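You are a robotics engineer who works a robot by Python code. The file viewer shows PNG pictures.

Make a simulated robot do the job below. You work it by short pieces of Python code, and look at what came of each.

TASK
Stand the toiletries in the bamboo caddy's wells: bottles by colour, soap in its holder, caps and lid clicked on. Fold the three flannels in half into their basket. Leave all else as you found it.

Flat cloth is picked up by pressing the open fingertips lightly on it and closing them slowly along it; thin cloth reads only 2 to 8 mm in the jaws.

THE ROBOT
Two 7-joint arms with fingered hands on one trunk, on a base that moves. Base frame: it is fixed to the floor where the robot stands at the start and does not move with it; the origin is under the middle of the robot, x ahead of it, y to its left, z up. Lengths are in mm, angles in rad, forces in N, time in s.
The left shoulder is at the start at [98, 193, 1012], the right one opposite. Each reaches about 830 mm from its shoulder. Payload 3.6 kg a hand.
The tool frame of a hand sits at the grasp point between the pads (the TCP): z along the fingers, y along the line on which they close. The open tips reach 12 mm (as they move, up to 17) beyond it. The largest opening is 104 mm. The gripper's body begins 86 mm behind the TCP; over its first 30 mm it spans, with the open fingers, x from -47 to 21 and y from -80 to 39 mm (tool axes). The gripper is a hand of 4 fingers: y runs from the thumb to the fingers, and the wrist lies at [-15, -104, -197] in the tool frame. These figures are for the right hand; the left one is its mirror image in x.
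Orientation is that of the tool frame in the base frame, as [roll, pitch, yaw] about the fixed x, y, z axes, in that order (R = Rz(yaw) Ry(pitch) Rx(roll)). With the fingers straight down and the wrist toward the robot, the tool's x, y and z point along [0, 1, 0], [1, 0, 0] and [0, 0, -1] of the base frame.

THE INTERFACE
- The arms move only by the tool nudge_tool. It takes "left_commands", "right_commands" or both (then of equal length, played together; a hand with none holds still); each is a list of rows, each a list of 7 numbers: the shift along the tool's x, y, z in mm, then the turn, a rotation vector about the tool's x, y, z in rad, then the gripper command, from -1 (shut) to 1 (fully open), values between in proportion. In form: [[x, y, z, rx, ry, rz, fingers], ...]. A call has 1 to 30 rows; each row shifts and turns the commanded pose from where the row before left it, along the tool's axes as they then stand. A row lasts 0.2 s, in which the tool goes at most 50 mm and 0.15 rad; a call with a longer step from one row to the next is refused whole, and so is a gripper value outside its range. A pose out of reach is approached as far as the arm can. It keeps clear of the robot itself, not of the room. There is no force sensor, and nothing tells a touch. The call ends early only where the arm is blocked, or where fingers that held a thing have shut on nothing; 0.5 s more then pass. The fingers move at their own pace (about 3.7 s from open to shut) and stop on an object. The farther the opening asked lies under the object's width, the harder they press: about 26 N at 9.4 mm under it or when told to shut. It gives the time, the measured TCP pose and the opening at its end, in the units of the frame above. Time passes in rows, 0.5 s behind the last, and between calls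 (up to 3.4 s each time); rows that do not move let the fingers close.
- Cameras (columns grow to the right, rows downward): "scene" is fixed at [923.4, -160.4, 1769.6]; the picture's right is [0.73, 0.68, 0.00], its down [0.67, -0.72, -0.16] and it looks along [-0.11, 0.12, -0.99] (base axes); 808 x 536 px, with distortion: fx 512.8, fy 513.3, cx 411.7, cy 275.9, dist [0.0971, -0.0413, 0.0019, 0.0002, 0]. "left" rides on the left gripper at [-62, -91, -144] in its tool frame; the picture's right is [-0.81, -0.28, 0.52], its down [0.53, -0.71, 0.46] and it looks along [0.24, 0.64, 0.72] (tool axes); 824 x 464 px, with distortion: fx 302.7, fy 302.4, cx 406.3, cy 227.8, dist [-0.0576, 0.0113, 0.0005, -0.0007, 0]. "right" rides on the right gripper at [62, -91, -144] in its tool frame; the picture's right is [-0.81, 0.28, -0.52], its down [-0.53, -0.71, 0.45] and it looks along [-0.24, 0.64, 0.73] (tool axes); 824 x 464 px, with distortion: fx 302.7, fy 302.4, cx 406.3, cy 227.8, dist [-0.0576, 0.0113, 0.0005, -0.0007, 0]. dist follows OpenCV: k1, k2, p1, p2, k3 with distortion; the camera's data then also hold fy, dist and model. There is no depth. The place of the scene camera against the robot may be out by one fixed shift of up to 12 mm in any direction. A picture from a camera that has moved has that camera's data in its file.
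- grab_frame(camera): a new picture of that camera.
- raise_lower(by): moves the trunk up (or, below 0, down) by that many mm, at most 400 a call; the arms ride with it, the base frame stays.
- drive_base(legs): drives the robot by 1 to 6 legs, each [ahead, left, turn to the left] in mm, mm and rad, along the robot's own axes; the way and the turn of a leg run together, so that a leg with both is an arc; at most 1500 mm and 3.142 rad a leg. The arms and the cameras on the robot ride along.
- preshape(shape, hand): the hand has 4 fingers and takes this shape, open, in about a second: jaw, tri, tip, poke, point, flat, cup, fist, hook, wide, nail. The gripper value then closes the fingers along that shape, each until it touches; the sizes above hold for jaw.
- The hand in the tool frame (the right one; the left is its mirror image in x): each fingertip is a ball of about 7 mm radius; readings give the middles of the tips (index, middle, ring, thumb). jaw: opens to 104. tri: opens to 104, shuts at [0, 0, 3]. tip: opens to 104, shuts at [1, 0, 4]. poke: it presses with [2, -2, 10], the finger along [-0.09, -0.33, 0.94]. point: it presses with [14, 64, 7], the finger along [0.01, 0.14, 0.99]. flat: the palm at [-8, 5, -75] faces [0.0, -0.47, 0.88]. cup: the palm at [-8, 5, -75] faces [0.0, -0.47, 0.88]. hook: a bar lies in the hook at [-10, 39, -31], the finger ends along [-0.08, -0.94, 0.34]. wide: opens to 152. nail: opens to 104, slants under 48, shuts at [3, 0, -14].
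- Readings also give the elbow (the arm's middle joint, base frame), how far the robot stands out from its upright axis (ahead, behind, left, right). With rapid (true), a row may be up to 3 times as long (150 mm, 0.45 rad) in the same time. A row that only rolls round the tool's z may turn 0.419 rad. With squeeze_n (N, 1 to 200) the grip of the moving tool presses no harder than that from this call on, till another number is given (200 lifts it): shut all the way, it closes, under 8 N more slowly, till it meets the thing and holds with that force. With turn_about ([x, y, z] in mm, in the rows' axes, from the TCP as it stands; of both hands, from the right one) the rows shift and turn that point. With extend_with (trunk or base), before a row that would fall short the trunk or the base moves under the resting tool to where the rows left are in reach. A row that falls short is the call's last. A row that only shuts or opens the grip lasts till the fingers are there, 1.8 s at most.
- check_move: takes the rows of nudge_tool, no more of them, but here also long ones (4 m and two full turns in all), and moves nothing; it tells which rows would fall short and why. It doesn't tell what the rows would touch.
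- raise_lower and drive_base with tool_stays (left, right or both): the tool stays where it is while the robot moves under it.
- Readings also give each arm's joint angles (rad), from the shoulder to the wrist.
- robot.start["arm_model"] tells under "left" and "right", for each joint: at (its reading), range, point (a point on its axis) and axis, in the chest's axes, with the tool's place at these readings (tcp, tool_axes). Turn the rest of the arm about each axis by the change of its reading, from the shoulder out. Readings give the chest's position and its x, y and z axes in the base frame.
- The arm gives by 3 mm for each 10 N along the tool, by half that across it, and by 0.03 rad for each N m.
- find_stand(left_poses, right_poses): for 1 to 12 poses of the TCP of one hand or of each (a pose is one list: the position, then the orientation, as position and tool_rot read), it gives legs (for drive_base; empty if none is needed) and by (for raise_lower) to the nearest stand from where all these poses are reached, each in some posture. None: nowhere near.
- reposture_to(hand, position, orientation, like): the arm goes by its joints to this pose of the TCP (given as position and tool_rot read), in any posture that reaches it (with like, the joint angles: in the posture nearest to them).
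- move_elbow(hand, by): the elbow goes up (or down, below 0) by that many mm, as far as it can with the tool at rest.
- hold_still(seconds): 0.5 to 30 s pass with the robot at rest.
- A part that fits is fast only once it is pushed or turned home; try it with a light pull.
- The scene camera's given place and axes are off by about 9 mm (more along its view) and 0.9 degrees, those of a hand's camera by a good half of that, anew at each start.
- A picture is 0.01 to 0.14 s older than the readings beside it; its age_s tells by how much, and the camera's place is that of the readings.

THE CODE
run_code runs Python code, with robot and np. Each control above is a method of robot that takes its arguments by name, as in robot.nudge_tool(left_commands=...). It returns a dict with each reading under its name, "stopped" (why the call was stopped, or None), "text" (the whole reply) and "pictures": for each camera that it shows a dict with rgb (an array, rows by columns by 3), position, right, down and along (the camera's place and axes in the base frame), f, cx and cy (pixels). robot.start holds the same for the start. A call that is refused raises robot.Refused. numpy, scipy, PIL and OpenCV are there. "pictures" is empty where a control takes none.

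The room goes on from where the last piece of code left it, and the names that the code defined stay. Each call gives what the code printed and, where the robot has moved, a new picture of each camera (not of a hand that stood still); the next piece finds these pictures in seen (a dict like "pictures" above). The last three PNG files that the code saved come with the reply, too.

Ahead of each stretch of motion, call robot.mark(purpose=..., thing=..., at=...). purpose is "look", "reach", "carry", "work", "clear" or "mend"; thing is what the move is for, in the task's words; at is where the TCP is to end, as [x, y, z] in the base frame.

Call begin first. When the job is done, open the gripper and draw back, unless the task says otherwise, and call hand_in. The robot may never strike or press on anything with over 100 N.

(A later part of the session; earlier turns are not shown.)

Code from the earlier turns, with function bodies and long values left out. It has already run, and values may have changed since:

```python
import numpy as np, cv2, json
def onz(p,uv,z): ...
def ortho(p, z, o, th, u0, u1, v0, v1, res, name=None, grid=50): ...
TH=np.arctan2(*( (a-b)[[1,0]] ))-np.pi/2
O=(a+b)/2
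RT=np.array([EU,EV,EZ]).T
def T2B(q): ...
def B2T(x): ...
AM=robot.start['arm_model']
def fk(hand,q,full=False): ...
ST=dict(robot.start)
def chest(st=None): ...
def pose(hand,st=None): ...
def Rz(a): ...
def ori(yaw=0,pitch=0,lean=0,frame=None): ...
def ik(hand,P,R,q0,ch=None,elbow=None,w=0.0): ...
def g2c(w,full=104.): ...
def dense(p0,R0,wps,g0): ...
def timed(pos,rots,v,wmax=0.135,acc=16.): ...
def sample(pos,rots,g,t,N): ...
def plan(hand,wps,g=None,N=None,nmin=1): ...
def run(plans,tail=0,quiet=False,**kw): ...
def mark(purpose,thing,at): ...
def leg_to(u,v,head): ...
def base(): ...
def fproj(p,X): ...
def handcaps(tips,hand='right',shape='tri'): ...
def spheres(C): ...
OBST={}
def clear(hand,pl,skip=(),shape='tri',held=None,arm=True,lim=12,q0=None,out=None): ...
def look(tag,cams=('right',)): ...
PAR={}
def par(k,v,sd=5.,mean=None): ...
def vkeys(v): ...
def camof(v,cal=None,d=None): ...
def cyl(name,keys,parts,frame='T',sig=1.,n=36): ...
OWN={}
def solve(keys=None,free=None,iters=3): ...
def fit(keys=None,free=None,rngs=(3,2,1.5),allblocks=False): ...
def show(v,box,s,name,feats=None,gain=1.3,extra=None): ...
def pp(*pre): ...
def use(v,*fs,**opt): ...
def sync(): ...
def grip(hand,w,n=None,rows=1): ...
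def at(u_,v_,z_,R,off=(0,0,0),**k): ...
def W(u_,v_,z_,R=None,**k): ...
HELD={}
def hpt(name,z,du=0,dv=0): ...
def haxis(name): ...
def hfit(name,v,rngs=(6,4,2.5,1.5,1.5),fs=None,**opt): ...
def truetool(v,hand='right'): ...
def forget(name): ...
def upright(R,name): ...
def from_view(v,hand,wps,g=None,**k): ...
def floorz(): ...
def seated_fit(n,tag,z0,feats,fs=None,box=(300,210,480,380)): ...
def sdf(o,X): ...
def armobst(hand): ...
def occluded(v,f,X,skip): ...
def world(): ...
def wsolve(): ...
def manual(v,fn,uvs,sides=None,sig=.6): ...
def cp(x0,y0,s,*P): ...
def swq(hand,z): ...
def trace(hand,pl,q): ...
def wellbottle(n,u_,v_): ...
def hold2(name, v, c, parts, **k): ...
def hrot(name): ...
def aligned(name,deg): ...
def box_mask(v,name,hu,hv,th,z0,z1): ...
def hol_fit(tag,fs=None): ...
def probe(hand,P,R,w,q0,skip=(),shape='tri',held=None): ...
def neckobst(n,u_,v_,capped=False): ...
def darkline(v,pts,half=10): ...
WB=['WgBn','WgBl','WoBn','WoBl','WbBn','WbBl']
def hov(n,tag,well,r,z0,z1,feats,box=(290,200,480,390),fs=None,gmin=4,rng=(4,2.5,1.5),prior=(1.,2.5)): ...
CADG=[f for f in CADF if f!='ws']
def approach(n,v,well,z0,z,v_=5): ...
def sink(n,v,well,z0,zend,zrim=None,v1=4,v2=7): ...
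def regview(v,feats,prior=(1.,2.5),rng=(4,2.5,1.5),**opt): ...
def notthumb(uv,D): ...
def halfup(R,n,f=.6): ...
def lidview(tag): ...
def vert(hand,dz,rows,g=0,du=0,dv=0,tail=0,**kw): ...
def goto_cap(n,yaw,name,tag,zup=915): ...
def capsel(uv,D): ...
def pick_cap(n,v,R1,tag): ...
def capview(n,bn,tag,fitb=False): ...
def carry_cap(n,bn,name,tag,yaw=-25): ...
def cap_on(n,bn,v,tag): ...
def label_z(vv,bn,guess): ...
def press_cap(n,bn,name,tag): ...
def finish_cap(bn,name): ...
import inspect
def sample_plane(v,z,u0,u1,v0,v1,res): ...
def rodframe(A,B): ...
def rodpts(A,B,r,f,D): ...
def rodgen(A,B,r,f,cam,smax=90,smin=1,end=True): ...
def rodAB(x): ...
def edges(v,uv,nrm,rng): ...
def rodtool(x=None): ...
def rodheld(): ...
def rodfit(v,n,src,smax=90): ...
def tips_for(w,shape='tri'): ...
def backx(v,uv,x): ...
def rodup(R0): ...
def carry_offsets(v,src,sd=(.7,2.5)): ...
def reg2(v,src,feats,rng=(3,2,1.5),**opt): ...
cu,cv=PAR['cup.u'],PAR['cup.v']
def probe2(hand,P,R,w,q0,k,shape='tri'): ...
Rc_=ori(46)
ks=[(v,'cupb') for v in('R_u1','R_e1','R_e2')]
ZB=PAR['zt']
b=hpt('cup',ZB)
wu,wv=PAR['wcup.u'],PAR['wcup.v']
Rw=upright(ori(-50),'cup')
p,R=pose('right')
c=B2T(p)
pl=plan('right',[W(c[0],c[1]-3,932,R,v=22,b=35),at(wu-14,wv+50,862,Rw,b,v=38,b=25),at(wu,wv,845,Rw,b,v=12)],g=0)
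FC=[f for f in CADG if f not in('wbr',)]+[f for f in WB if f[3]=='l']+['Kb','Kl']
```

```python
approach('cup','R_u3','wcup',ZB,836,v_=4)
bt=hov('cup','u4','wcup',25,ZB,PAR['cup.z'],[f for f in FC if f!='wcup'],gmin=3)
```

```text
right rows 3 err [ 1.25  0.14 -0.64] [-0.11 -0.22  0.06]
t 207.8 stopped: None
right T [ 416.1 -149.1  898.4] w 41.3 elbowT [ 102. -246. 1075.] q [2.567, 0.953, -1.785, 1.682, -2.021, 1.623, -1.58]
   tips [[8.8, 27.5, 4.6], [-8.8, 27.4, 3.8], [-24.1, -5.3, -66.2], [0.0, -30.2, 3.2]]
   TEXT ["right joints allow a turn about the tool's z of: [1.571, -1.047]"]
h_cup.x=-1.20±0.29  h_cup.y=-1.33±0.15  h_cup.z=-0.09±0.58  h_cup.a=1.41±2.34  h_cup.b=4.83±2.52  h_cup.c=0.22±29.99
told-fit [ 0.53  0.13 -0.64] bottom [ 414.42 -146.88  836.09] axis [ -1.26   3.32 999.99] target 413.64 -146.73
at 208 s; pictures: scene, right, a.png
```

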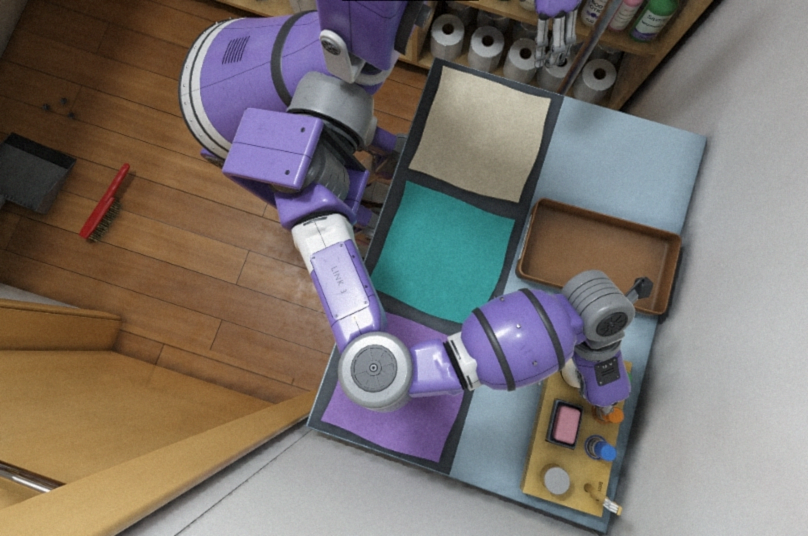

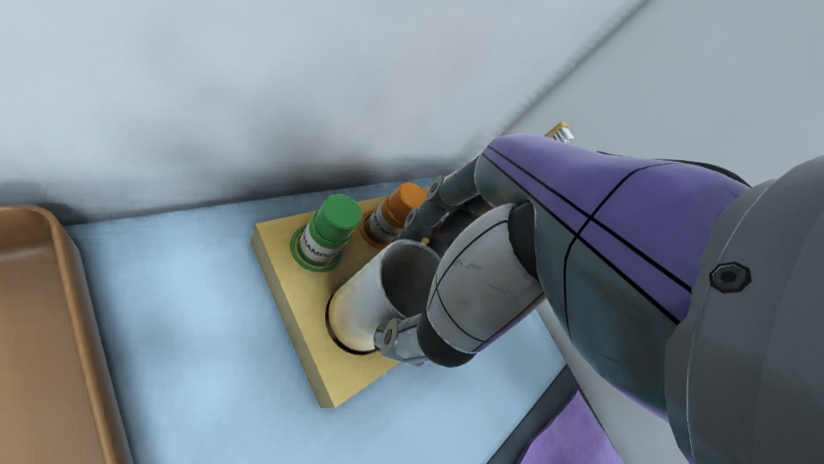

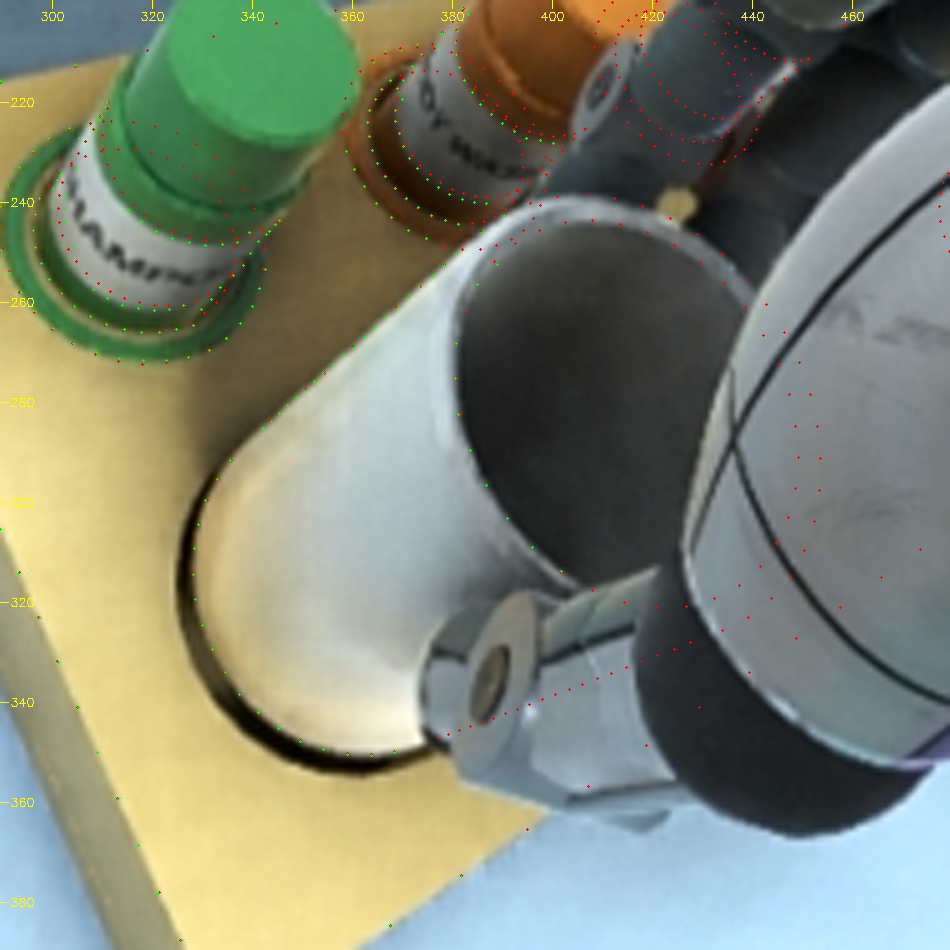

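```python
z0_=pose('right')[0][2]
sink('cup','R_u4','wcup',ZB,810.5,v1=3.5,v2=6);print('went',pose('right')[0][2]-z0_,'asked',810.5-836.09)
bt=hov('cup','u5','wcup',25,ZB,PAR['cup.z'],[f for f in FC if f!='wcup'],gmin=3,fs=['h_cup0','h_cup1'])
```

```text
right rows 6 err [0.18 0.4  0.35] [ 0.22 -0.17 -0.  ]
t 209.5 stopped: None
right T [ 415.  -148.7  873.8] w 40.0 elbowT [ 102. -248. 1065.] q [2.522, 0.965, -1.798, 1.707, -2.053, 1.59, -1.541]
   tips [[8.2, 28.5, 3.1], [-9.9, 24.0, 2.6], [-25.4, -4.1, -65.5], [-1.8, -29.2, 2.5]]
   TEXT ["right joints allow a turn about the tool's z of: [1.571, -1.047]"]
went -24.600000000000023 asked -25.590000000000032
h_cup.x=-0.13±0.41  h_cup.y=-1.20±0.31  h_cup.z=0.05±0.68  h_cup.a=13.63±7.11  h_cup.b=13.25±13.35  h_cup.c=-0.08±30.00
told-fit [ 0.74  0.3  -0.76] bottom [ 413.92 -147.18  811.77] axis [-14.9   -5.3  999.87] target 413.64 -146.73
at 209 s; pictures: scene, right, a.png
```

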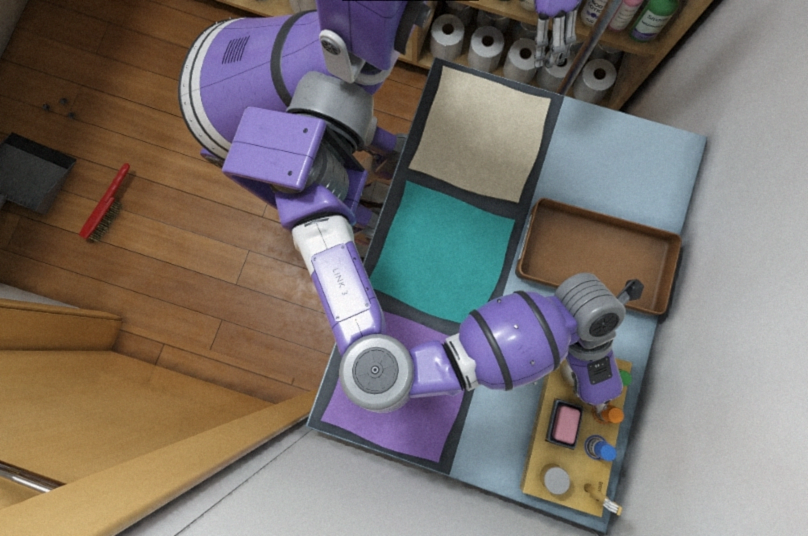

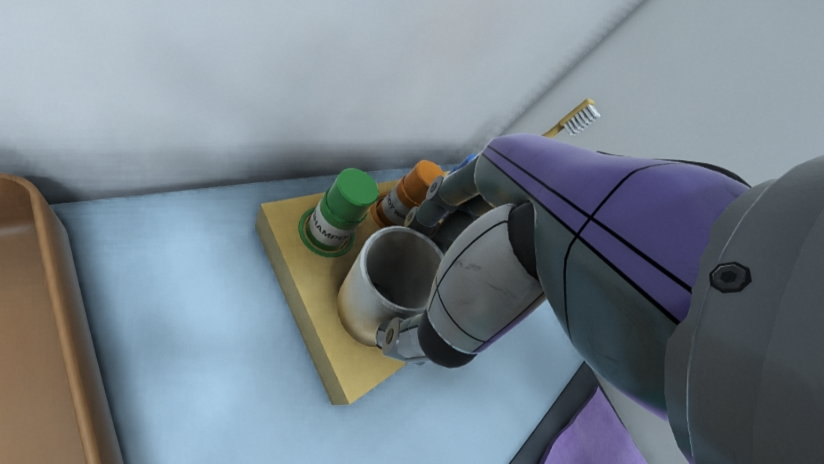

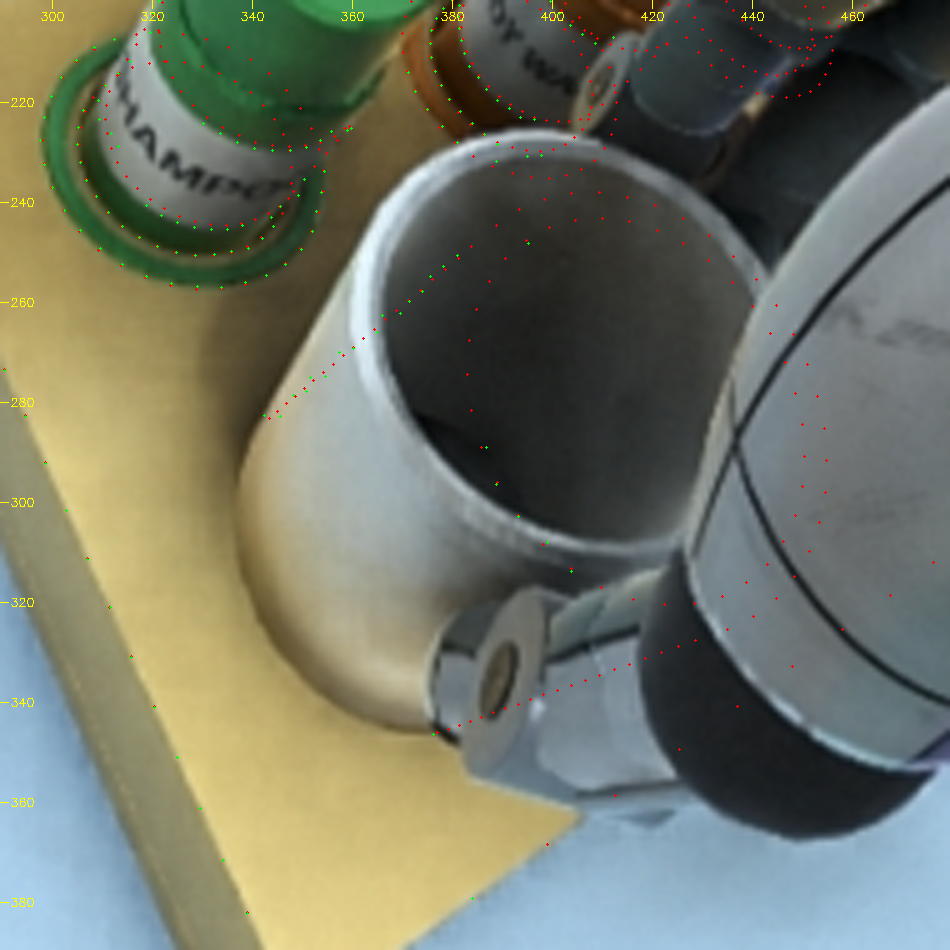

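```python
forget('cup')
ks=HELD['cup']['ks']
for k,s_ in zip(ks,(10,10,10,400,400,1)): par(k,0,s_)
pts_in=cp(290,190,5,(384,300),(395,245),(430,195),(480,165),(540,158),(600,172),(660,205),(720,255),(400,380),(440,445),(500,505),(560,533),(630,543))
pts_out=cp(290,190,5,(378,207),(420,165),(480,133),(540,127),(600,140),(660,172),(720,222),(760,270))
sil=cp(290,190,5,(350,260),(320,315),(290,370),(260,420))
for it in range(8):
    manual('R_u5','h_cup1',pts_in);manual('R_u5','h_cup0',pts_out+sil)
    solve({('R_u5','h_cup0'),('R_u5','h_cup1')},lambda k:k in ks,3)
hfit('cup','R_u5',rngs=(3,2,1.5),fs=['h_cup0','h_cup1'],gmin=3)
p,R=truetool('R_u5');print('bottom',B2T(p+R@hpt('cup',ZB)),'top',B2T(p+R@hpt('cup',PAR['cup.z'])),'axis',(R@haxis('cup'))@RT,np.degrees(np.arccos((R@haxis('cup'))[2])),'tool',hpt('cup',863),haxis('cup'))
show('R_u5',(290,190,490,390),5,'a.png',['wcup','h_cup2']);look('u5b',('scene','left'));vkeys('S_u5b');vkeys('L_u5b')
show('S_u5b',(540,330,640,430),9,'b.png',['wcup']);show('L_u5b',(320,20,440,120),8,'c.png',['wcup'])
```

```text
h_cup.x=-4.35±4.99  h_cup.y=10.10±3.32  h_cup.z=3.81±7.09  h_cup.a=-94.15±42.44  h_cup.b=-70.93±41.06  h_cup.c=-0.00±1.00
bottom [ 418.63 -148.5   815.95] top [ 426.15 -143.53  889.84] axis [0.1  0.07 0.99] 6.952894864610754 tool [10.91  3.29 -1.06] [ 0.12  0.02 -0.99]
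at 209 s; pictures: a.png, b.png, c.png
```

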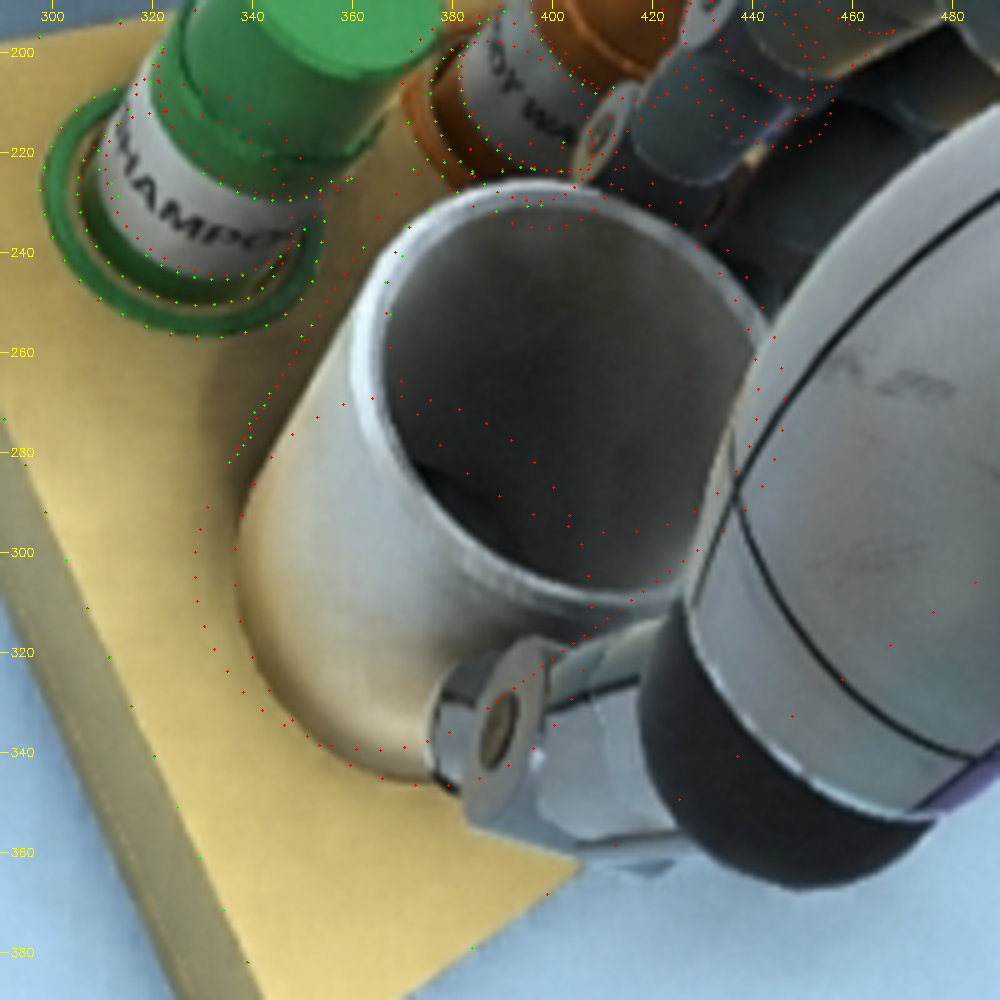

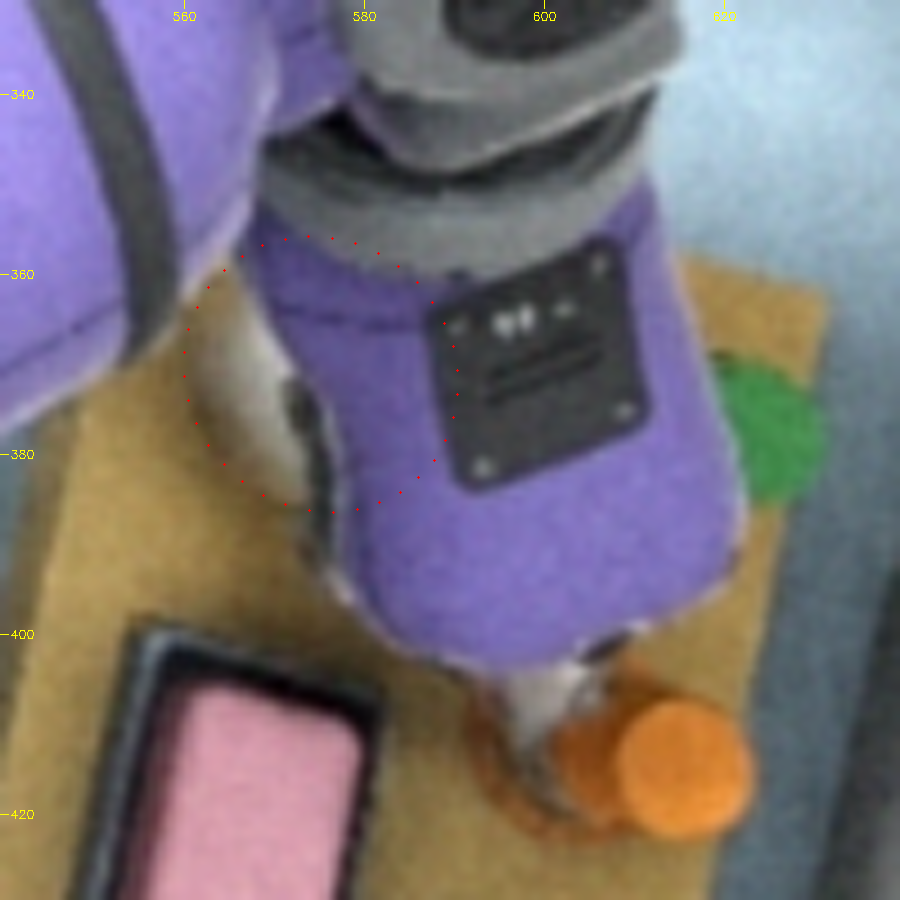

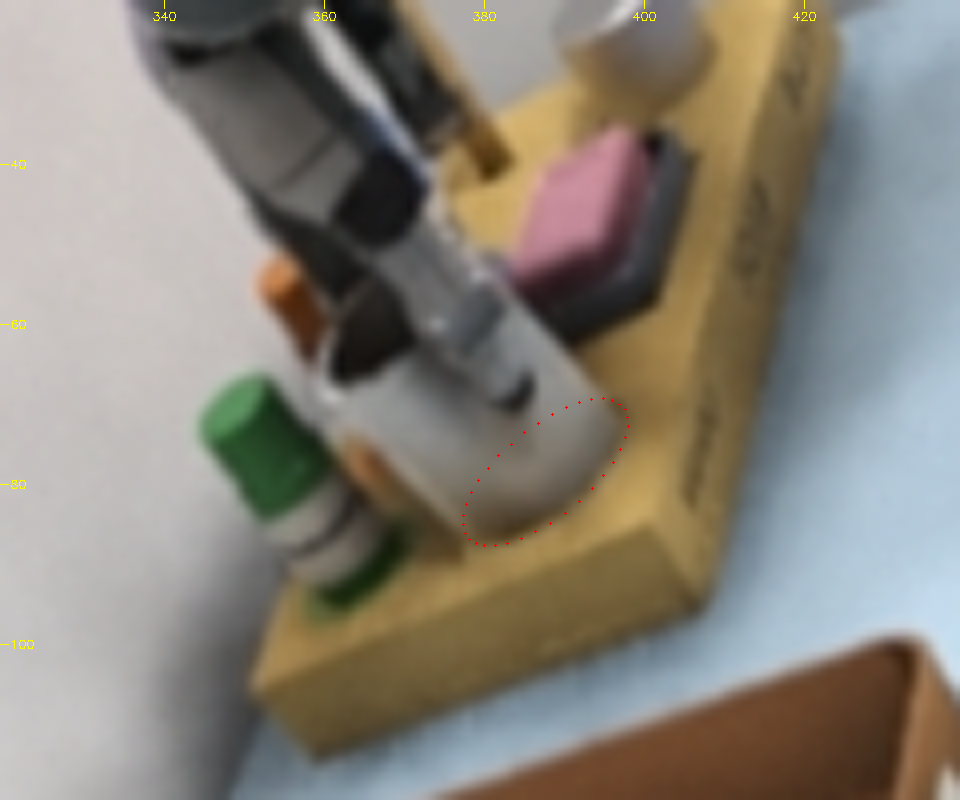

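```python
forget('cup')
for k,s_ in zip(ks,(10,10,10,400,400,1)): par(k,0,s_)
pts_in=cp(290,190,5,(385,330),(388,290),(400,255),(430,222),(470,203),(530,197),(590,208),(650,235),(700,272),(745,320),(392,390),(415,460),(460,525),(520,572),(580,592),(640,595))
pts_out=cp(290,190,5,(378,255),(420,210),(480,183),(540,178),(600,192),(660,222),(720,272))
sil=cp(290,190,5,(345,315),(315,370),(285,420),(262,460))
for it in range(8):
    manual('R_u5','h_cup1',pts_in);manual('R_u5','h_cup0',pts_out+sil)
    solve({('R_u5','h_cup0'),('R_u5','h_cup1')},lambda k:k in ks,3)
def cupstate(v):
    p,R=truetool(v);b0=B2T(p+R@hpt('cup',ZB));ax=(R@haxis('cup'))@RT
    print('bottom',b0,'top',B2T(p+R@hpt('cup',PAR['cup.z'])),'at rim',b0+ax*(PAR['zc']-b0[2])/ax[2],'axis',ax*1000,np.degrees(np.arccos(ax[2])).round(2),'tool',hpt('cup',863),haxis('cup'))
cupstate('R_u5')
hfit('cup','R_u5',rngs=(2,1.5),fs=['h_cup0','h_cup1'],gmin=3,nomask=True,sel=lambda uv,D:(uv[:,0]<432)&(uv[:,1]<311)&((uv[:,0]<425)|(uv[:,1]<260)));cupstate('R_u5')
show('R_u5',(290,190,490,390),5,'a.png',['wcup','h_cup2'])
p,R=truetool('R_u5');X=np.array([p+R@hpt('cup',z,24.8*np.cos(a),24.8*np.sin(a)) for z in(PAR['cup.z'],) for a in np.arange(0,6.28,.26)])
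show('L_u5b',(340,30,420,110),12,'c.png',['wcup'],extra=fproj(camof('L_u5b'),X))
```

```text
bottom [ 410.15 -142.46  822.25] top [ 419.99 -137.21  895.85] at rim [ 411.67 -141.65  833.66] axis [132.17  70.62 988.71] 8.62 tool [ 9.84 -5.72 -7.18] [ 0.15  0.04 -0.99]
h_cup.x=-7.13±0.77  h_cup.y=4.22±0.48  h_cup.z=6.34±1.08  h_cup.a=-98.42±11.30  h_cup.b=-115.55±9.50  h_cup.c=-0.00±1.00
bottom [ 412.55 -147.71  818.75] top [ 420.72 -139.49  892.28] at rim [ 414.21 -146.04  833.66] axis [109.77 110.39 987.81] 8.96 tool [ 8.83 -2.87 -3.61] [ 0.15 -0.01 -0.99]
at 209 s; pictures: a.png, c.png
```

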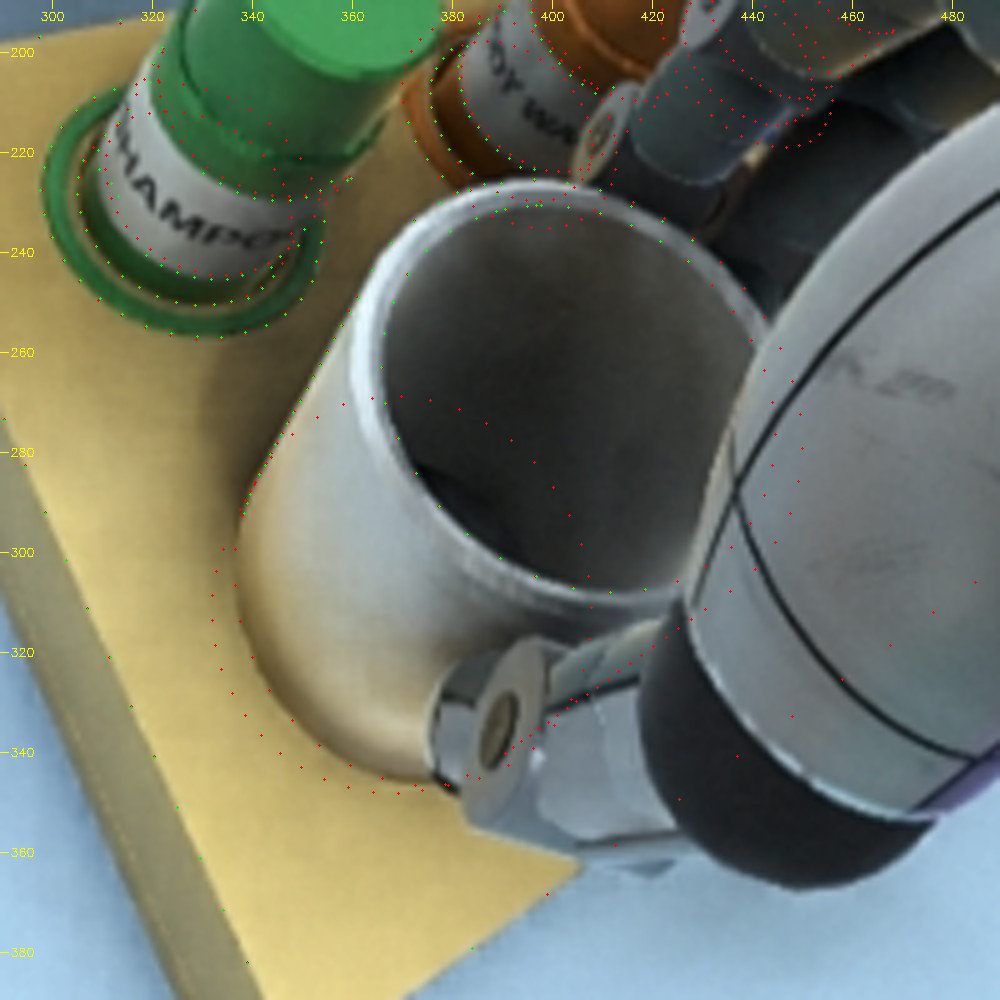

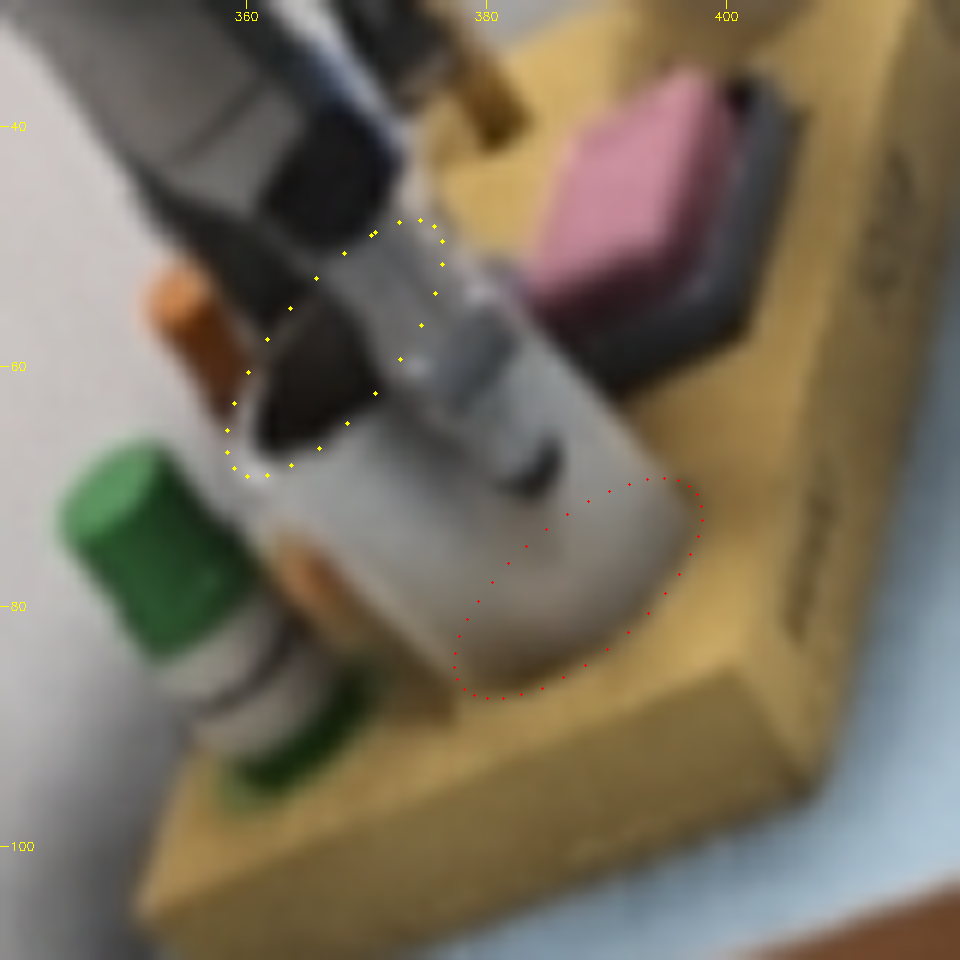

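```python
mark('mend','beaker',pose('right')[0])
grip('right',60,200,rows=2)
look('u6',('right','left'));regview('R_u6',[f for f in FC if f!='wcup'])
for k,v_,s_ in[('Wc.u',wu,2),('Wc.v',wv,2),('Wc.z',floorz()+74.4,5)]: par(k,v_,s_)
par('Wc.z0',PAR['zc']+2,.01)
cyl('Wc',['Wc.u','Wc.v','cup.r','Wc.z0','Wc.z'],['topfar','sil']);cyl('Wci',['Wc.u','Wc.v','cup.ri','Wc.z0','Wc.z'],['top'])
show('R_u6',(290,190,490,390),5,'a.png',['wcup','Wc','Wci']);vkeys('L_u6');show('L_u6',(340,30,420,110),10,'c.png',['wcup','Wc'])
```

```text
t 211.0 stopped: None
right T [ 415.2 -148.8  873.8] w 60.5 elbowT [ 102. -248. 1065.] q [2.522, 0.963, -1.798, 1.707, -2.054, 1.59, -1.541]
   tips [[8.4, 36.7, 4.1], [-9.1, 37.1, 3.1], [-26.1, -5.8, -55.7], [0.3, -38.5, 2.9]]
   TEXT ["right joints allow a turn about the tool's z of: [1.571, -1.047]"]
R_u6 told-fit [ 0.63  0.1  -0.5 ]
at 211 s; pictures: scene, right, a.png, c.png
```

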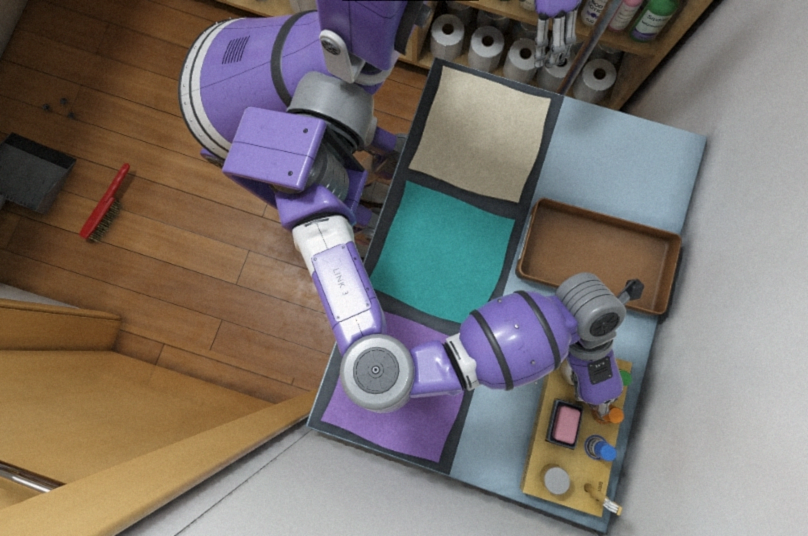

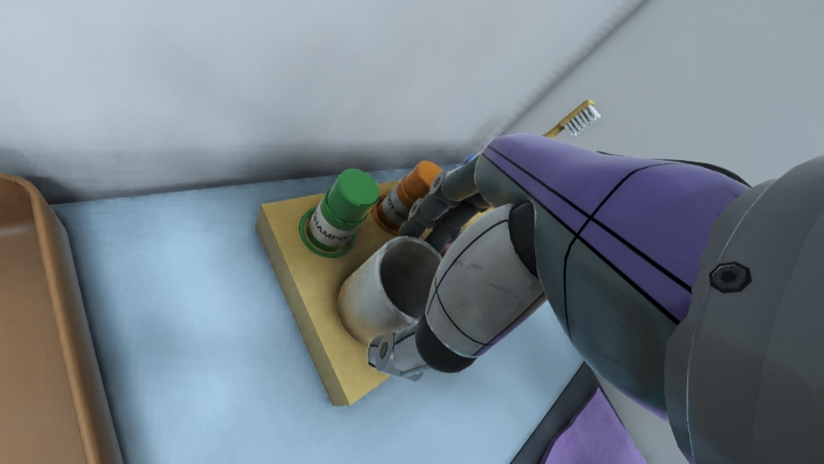

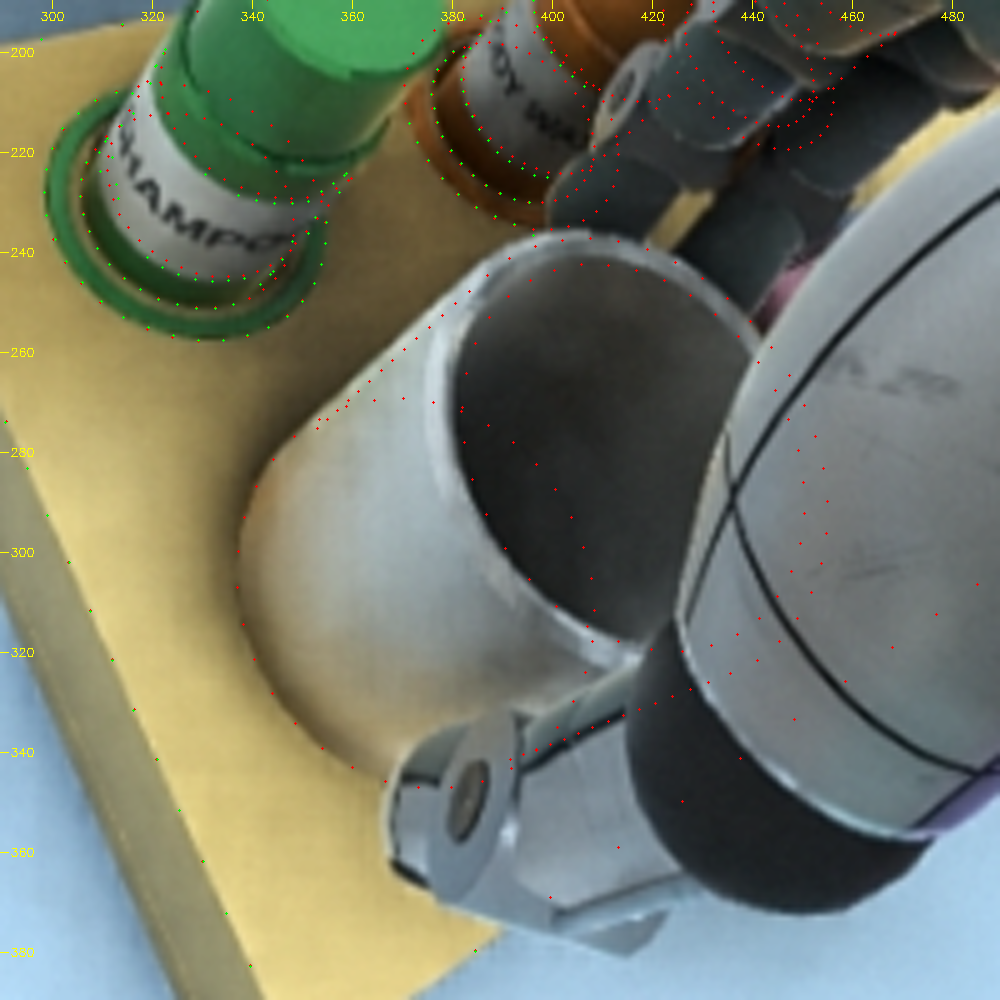

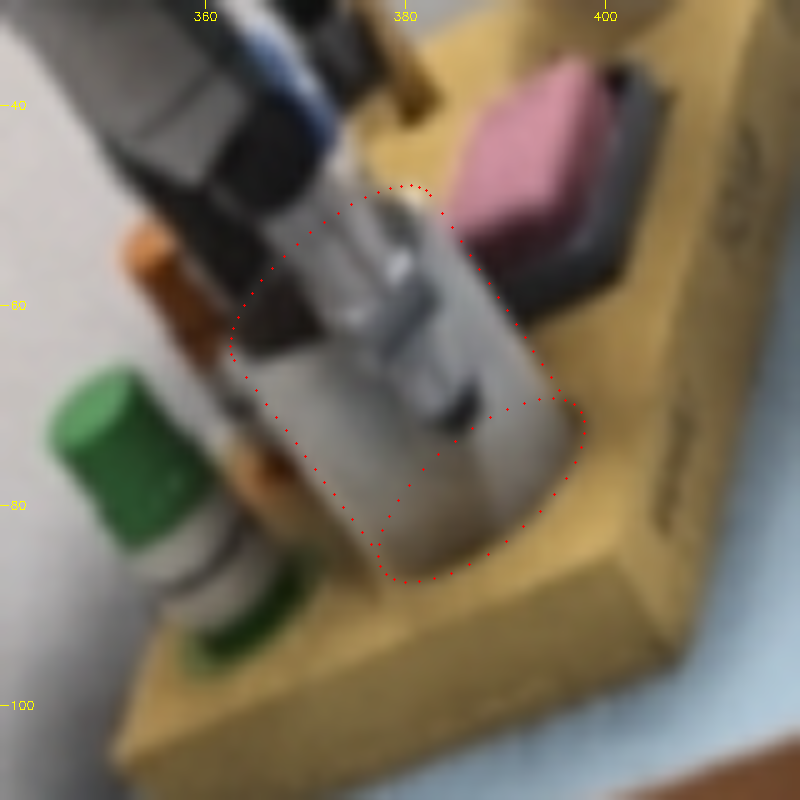

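```python
use('R_u6','Wc','Wci',gmin=4);OWN['Wc']=OWN['Wci']=('cup',);fit([('R_u6','Wc'),('R_u6','Wci')],lambda k:k in('Wc.u','Wc.v','Wc.z'),rngs=(2.5,2,1.5));pp('Wc.')
par('wcF.z',812.4,3);par('wcF.z0',800,.01);cyl('wcF',['wcup.u','wcup.v','wcup.r','wcF.z0','wcF.z'],['topfar']);OWN['wcF']=('caddy','table')
def inwell(v):
    def s(uv,D):
        P_=B2T(onz(camof(v),uv,PAR['zc']));return np.hypot(P_[:,0]-wu,P_[:,1]-wv)<23.5
    return s
vsw=['R_t12','R_t9','R_t4','R_d4','R_e4']
for v in vsw: use(v,'wcF',sel=inwell(v),gmin=3)
fit([(v,'wcF') for v in vsw],lambda k:k=='wcF.z',rngs=(3,2,1.5));pp('wcF.');print('beaker bottom',PAR['Wc.z']-(PAR['cup.z']-PAR['zt']))
OBST['cup']=('cyl',wu,wv,25,812,887.5)
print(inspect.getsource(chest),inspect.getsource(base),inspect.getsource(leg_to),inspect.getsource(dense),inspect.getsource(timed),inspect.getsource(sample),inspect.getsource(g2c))
cs=camof('S_u1')
for n,q in[('brush a',(128,166)),('brush b',(92,242)),('pan',(76,160)),('pan2',(42,213)),('base rear',(180,95)),('base r',(215,160)),('door foot a',(0,350)),('door foot b',(120,350)),('door c',(0,300)),('door d',(122,315)),('door e',(310,392)),('crumbs',(75,113))]: print(n,B2T(onz(cs,np.array(q,float),10)).round())
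print(base(),{k:v for k,v in ST.items() if 'stand' in k or 'chest' in k or 'trunk' in k})
print([(k,round(v,1)) for k,v in PAR.items() if k.startswith(('mat','zf','zm','p_cream','p_teal','p_purp'))])
ortho(camof('S0'),809,O,TH,-40,560,-420,400,.75,'a.png')
```

```text
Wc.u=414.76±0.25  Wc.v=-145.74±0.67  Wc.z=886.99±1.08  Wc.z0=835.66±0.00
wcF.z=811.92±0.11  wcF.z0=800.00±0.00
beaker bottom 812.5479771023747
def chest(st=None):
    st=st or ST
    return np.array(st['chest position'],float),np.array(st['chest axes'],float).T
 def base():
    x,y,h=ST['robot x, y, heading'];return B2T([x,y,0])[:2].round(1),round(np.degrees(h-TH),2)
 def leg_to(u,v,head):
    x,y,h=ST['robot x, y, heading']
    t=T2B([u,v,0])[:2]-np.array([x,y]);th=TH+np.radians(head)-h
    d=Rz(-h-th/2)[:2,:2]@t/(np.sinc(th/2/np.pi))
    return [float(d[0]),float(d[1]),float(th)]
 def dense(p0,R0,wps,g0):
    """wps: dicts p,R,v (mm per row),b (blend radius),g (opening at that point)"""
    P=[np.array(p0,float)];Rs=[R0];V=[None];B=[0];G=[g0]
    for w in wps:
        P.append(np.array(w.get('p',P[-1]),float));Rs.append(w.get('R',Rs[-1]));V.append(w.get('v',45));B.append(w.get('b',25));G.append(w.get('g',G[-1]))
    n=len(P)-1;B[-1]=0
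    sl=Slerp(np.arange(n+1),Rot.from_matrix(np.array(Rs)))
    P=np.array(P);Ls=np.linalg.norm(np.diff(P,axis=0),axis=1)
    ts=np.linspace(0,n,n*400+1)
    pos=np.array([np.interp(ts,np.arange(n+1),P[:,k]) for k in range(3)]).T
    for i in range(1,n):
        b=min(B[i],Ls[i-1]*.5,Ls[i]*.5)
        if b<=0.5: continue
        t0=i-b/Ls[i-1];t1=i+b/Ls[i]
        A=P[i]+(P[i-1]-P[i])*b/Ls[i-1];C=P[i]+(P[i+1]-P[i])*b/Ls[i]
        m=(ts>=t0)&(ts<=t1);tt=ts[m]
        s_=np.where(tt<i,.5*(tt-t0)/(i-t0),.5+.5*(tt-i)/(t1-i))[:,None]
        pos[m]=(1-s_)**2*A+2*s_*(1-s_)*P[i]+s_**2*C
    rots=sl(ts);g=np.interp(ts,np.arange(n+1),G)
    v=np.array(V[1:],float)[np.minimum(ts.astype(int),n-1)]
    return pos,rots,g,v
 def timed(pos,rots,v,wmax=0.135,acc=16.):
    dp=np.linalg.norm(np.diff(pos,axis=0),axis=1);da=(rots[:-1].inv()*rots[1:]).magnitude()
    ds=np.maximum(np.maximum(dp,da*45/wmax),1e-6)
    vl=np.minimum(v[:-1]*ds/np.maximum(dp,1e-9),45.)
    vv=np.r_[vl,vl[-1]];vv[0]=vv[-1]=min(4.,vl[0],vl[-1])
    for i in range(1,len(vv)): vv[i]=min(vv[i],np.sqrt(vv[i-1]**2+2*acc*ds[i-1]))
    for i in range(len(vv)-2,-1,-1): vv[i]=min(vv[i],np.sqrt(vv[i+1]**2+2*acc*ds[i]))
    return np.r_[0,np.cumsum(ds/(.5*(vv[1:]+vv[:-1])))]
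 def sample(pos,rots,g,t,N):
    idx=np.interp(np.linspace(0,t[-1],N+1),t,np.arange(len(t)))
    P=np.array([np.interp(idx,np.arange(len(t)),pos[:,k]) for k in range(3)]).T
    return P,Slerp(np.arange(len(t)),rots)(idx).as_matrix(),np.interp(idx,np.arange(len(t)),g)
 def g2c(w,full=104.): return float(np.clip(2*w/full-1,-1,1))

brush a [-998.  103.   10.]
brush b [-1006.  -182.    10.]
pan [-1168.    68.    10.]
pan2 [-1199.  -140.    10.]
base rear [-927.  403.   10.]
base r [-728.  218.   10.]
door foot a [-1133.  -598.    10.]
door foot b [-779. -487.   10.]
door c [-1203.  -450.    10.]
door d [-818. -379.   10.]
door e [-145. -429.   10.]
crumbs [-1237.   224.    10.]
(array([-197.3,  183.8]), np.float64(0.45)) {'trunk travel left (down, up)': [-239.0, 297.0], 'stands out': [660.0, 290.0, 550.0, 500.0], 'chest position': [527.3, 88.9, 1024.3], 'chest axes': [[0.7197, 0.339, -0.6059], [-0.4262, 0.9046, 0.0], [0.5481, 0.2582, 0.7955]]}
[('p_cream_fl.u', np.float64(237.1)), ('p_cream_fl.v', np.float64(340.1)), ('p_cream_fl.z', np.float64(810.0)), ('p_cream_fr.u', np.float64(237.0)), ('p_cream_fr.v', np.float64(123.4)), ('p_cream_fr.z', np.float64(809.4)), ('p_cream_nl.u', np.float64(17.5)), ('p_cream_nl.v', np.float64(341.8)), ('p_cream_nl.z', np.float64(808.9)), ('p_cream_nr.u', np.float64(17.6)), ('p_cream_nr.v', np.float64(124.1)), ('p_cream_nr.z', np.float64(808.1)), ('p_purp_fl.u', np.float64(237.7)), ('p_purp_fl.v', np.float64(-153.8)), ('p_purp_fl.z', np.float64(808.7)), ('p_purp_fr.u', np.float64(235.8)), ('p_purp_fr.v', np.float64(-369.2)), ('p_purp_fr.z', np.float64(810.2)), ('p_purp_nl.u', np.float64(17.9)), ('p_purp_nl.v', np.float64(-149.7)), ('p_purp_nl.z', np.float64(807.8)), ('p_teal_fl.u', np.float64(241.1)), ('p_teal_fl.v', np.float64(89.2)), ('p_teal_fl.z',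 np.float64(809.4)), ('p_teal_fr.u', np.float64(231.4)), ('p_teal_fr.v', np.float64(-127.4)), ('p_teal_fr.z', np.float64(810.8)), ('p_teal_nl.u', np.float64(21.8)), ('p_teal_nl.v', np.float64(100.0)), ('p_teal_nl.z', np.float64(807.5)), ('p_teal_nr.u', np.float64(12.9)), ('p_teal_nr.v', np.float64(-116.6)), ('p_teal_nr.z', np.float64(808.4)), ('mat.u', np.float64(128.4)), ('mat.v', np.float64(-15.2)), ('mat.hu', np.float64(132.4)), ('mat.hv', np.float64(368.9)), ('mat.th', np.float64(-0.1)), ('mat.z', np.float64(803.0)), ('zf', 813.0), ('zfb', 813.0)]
at 211 s; pictures: a.png
```

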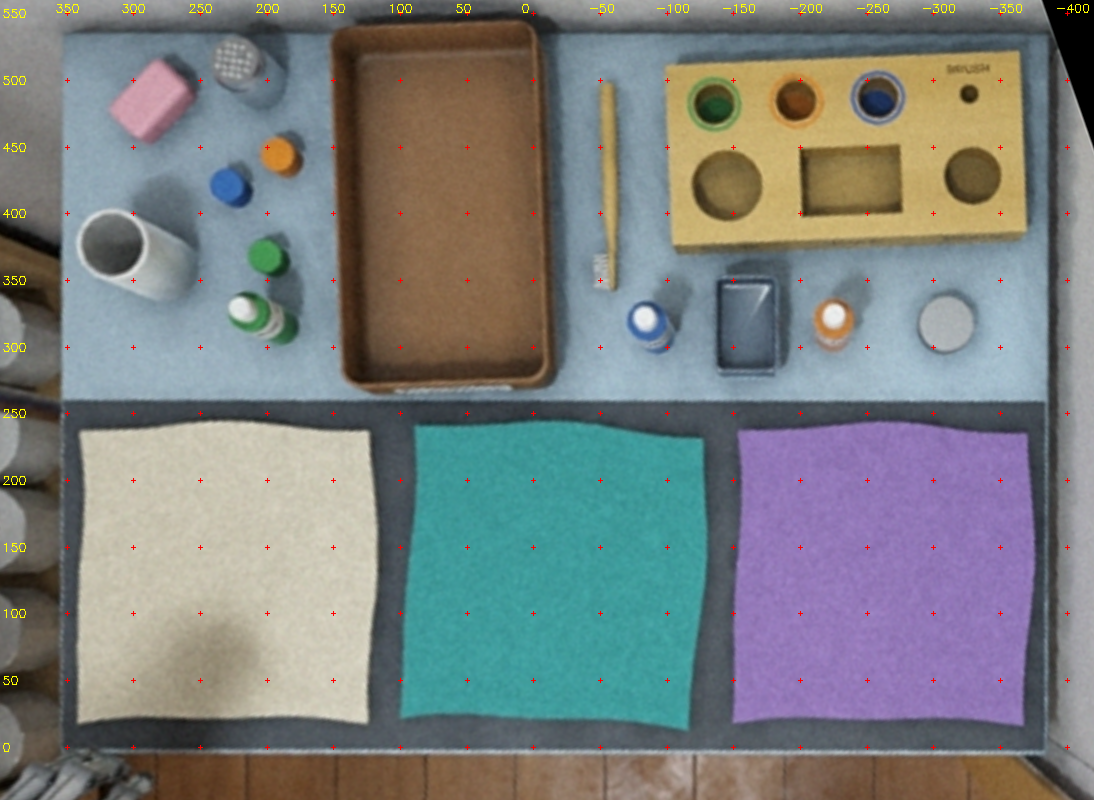

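```python
def chest_at(u0,v0,head,dz=0):
    x,y,h=ST['robot x, y, heading'];c,Rch=chest();cl=Rz(-h)@(c-[x,y,0]);Rl=Rz(-h)@Rch
    H=Rz(TH+np.radians(head));return T2B([u0,v0,0])*[1,1,0]+H@cl+[0,0,dz],H@Rl
def orih(hand,yaw=0,pitch=0,out=0):
    """out: the wrist leans to the ring finger's side"""
    return ori(yaw,pitch,-out if hand=='right' else out)
def armsph(hand,P,R,w,q0,ch=None,shape='jaw',elbow=None):
    tp=np.array(tips_for(w,shape),float)
    if hand=='left': tp[:,0]*=-1
    Sp=spheres(handcaps(tp,hand));X=B2T(P+Sp[:,:3]@R.T)
    q,e,E,Wp=ik(hand,P,R,q0,ch)
    c,Rch=ch or chest();Sh=c+Rch@fk(hand,q,True)[2][1]
    A=np.array([B2T(E+(Wp-E)*s) for s in(0,.25,.5,.75,1)]+[B2T(Sh+(E-Sh)*s) for s in(.33,.67)])
    return np.c_[np.r_[X,A],np.r_[Sp[:,3],70,60,72,62,55,55,55]],q,e,B2T(E)
def pairclear(SL,SR,skip=(),lim=25):
    D=np.linalg.norm(SL[:,None,:3]-SR[None,:,:3],axis=2)-SL[:,None,3]-SR[None,:,3];i,j=np.unravel_index(D.argmin(),D.shape)
    out={'LR':(round(float(D.min()),1),int(SL[i,3]),int(SR[j,3]))}
    for k,o in OBST.items():
        if k in skip or k=='lefthand': continue
        for nm,S_ in(('L',SL),('R',SR)):
            d=float((sdf(o,S_[:,:3])-S_[:,3]).min())
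            if d<lim: out[nm+k]=round(d,1)
    return out
def pair(bs,L,Rr,w,qL,qR,skip=('table',),pr=True):
    ch=chest_at(*bs);SL,qL,eL,EL=armsph('left',T2B(L[0]),L[1],w,qL,ch);SR,qR,eR,ER=armsph('right',T2B(Rr[0]),Rr[1],w,qR,ch)
    if pr: print(bs,'\n   L',np.round(L[0]),qL,round(eL,1),EL.round(),'\n   R',np.round(Rr[0]),qR,round(eR,1),ER.round(),'\n   ',pairclear(SL,SR,skip))
    return qL,qR
qL0=np.array(ST['left_joint angles']);qR0=np.array(ST['right_joint angles']);print(qL0,qR0,AM['left']['range'])
for bs in[(-300,184,0),(-340,184,0),(-380,184,0)]:
    qa,qb=pair(bs,([126,232+77,820],orih('left',0,0,5)),([126,232-77,820],orih('right',0,0,5)),60,qL0,qR0)
print('basket')
for bs in[(-197,184,0),(-197,240,-10)]:
  for vv_,z in[(15,850),(105,850),(60,950)]:
    for yl,yr in[(-55,-75)]:
        pair(bs,([388+77,vv_,z],orih('left',yl,0,5)),([388-77,vv_,z],orih('right',yr,0,5)),8,qa,qb)
```

```text
[ 2.2   1.24 -0.8   2.38  2.   -1.44  0.25] [ 2.52  0.96 -1.8   1.71 -2.05  1.59 -1.54] [[-1.15192, 2.96706], [-0.40143, 2.56563], [-2.56563, 2.56563], [0.03491, 2.51327], [-2.86234, 2.86234], [-2.00713, 2.00713], [-3.00197, 3.00197]]
(-300, 184, 0) 
   L [126 309 820] [ 1.73  0.92 -1.01  2.51  0.91 -1.73  1.37] 16.0 [ -8. 609. 928.] 
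   R [126 155 820] [ 2.39  0.59 -1.72  2.46 -2.16  1.56 -1.21] 0.0 [  74. -159. 1054.] 
    {'LR': (6.4, 18, 18)}
(-340, 184, 0) 
   L [126 309 820] [ 1.81  0.94 -1.1   2.44  0.88 -1.63  1.35] 0.0 [-47. 613. 942.] 
   R [126 155 820] [ 2.39  0.61 -1.73  2.33 -2.17  1.47 -1.33] 0.0 [  31. -164. 1053.] 
    {'LR': (6.4, 18, 18)}
(-380, 184, 0) 
   L [126 309 820] [ 1.83  0.9  -1.12  2.29  0.88 -1.57  1.27] 0.0 [-76. 604. 943.] 
   R [126 155 820] [ 2.38  0.6  -1.73  2.19 -2.16  1.4  -1.44] 0.0 [  -8. -163. 1051.] 
    {'LR': (6.4, 18, 18)}
basket
(-197, 184, 0) 
   L [465  15 850] [ 2.09 -0.19 -0.99  0.65  1.22 -1.2  -0.21] 0.0 [206. 291. 990.] 
   R [311  15 850] [ 2.47  0.62 -1.75  2.02 -1.77  1.99 -0.49] 0.0 [ 168. -168. 1074.] 
    {'LR': (-28.9, 62, 18), 'Lback': 23.8, 'Lbasket': -7.1, 'Rbasket': -7.1}
(-197, 184, 0) 
   L [465 105 850] [ 2.02  0.1  -1.    1.01  1.27 -1.28 -0.16] 0.0 [214. 382. 964.] 
   R [311 105 850] [ 2.47  0.33 -1.74  1.86 -1.67  2.01 -0.36] 0.0 [ 201.  -85. 1081.] 
    {'LR': (-28.8, 62, 18), 'Lback': 23.8, 'Lmop': 9.2, 'Lbasket': -7.1, 'Rbasket': -7.1}
(-197, 184, 0) 
   L [465  60 950] [ 2.25 -0.11 -0.92  0.71  1.28 -1.39 -0.19] 0.0 [ 212.  319. 1039.] 
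   R [311  60 950] [ 2.76  0.45 -1.78  1.86 -1.49  2.01 -0.55] 0.0 [ 159. -121. 1157.] 
    {'LR': (-32.7, 62, 18), 'Lback': 23.8}
(-197, 240, -10) 
   L [465  15 850] [ 2.08 -0.03 -1.03  0.8   1.19 -1.2  -0.04] 0.0 [235. 322. 982.] 
   R [311  15 850] [ 2.44  0.53 -1.72  1.92 -1.87  1.94 -0.68] 0.0 [ 120. -148. 1069.] 
    {'LR': (-19.2, 62, 18), 'Lback': 23.8, 'Lbasket': -7.1, 'Rbasket': -7.1}
(-197, 240, -10) 
   L [465 105 850] [ 2.    0.26 -1.02  1.15  1.24 -1.27 -0.  ] 0.0 [245. 413. 959.] 
   R [311 105 850] [ 2.43  0.27 -1.7   1.8  -1.78  1.98 -0.53] 0.0 [ 158.  -75. 1073.] 
    {'LR': (-18.2, 62, 18), 'Lback': 23.8, 'Lmop': -34.5, 'Lbasket': -7.1, 'Rbasket': -7.1}
(-197, 240, -10) 
   L [465  60 950] [ 2.22  0.06 -0.95  0.87  1.26 -1.39 -0.03] 0.0 [ 243.  351. 1029.] 
   R [311  60 950] [ 2.67  0.39 -1.68  1.78 -1.63  2.01 -0.72] 0.0 [ 121. -105. 1140.] 
    {'LR': (-21.8, 62, 18), 'Lback': 23.8, 'Lmop': 23.1}
at 211 s; pictures: none, as the robot has not moved
```

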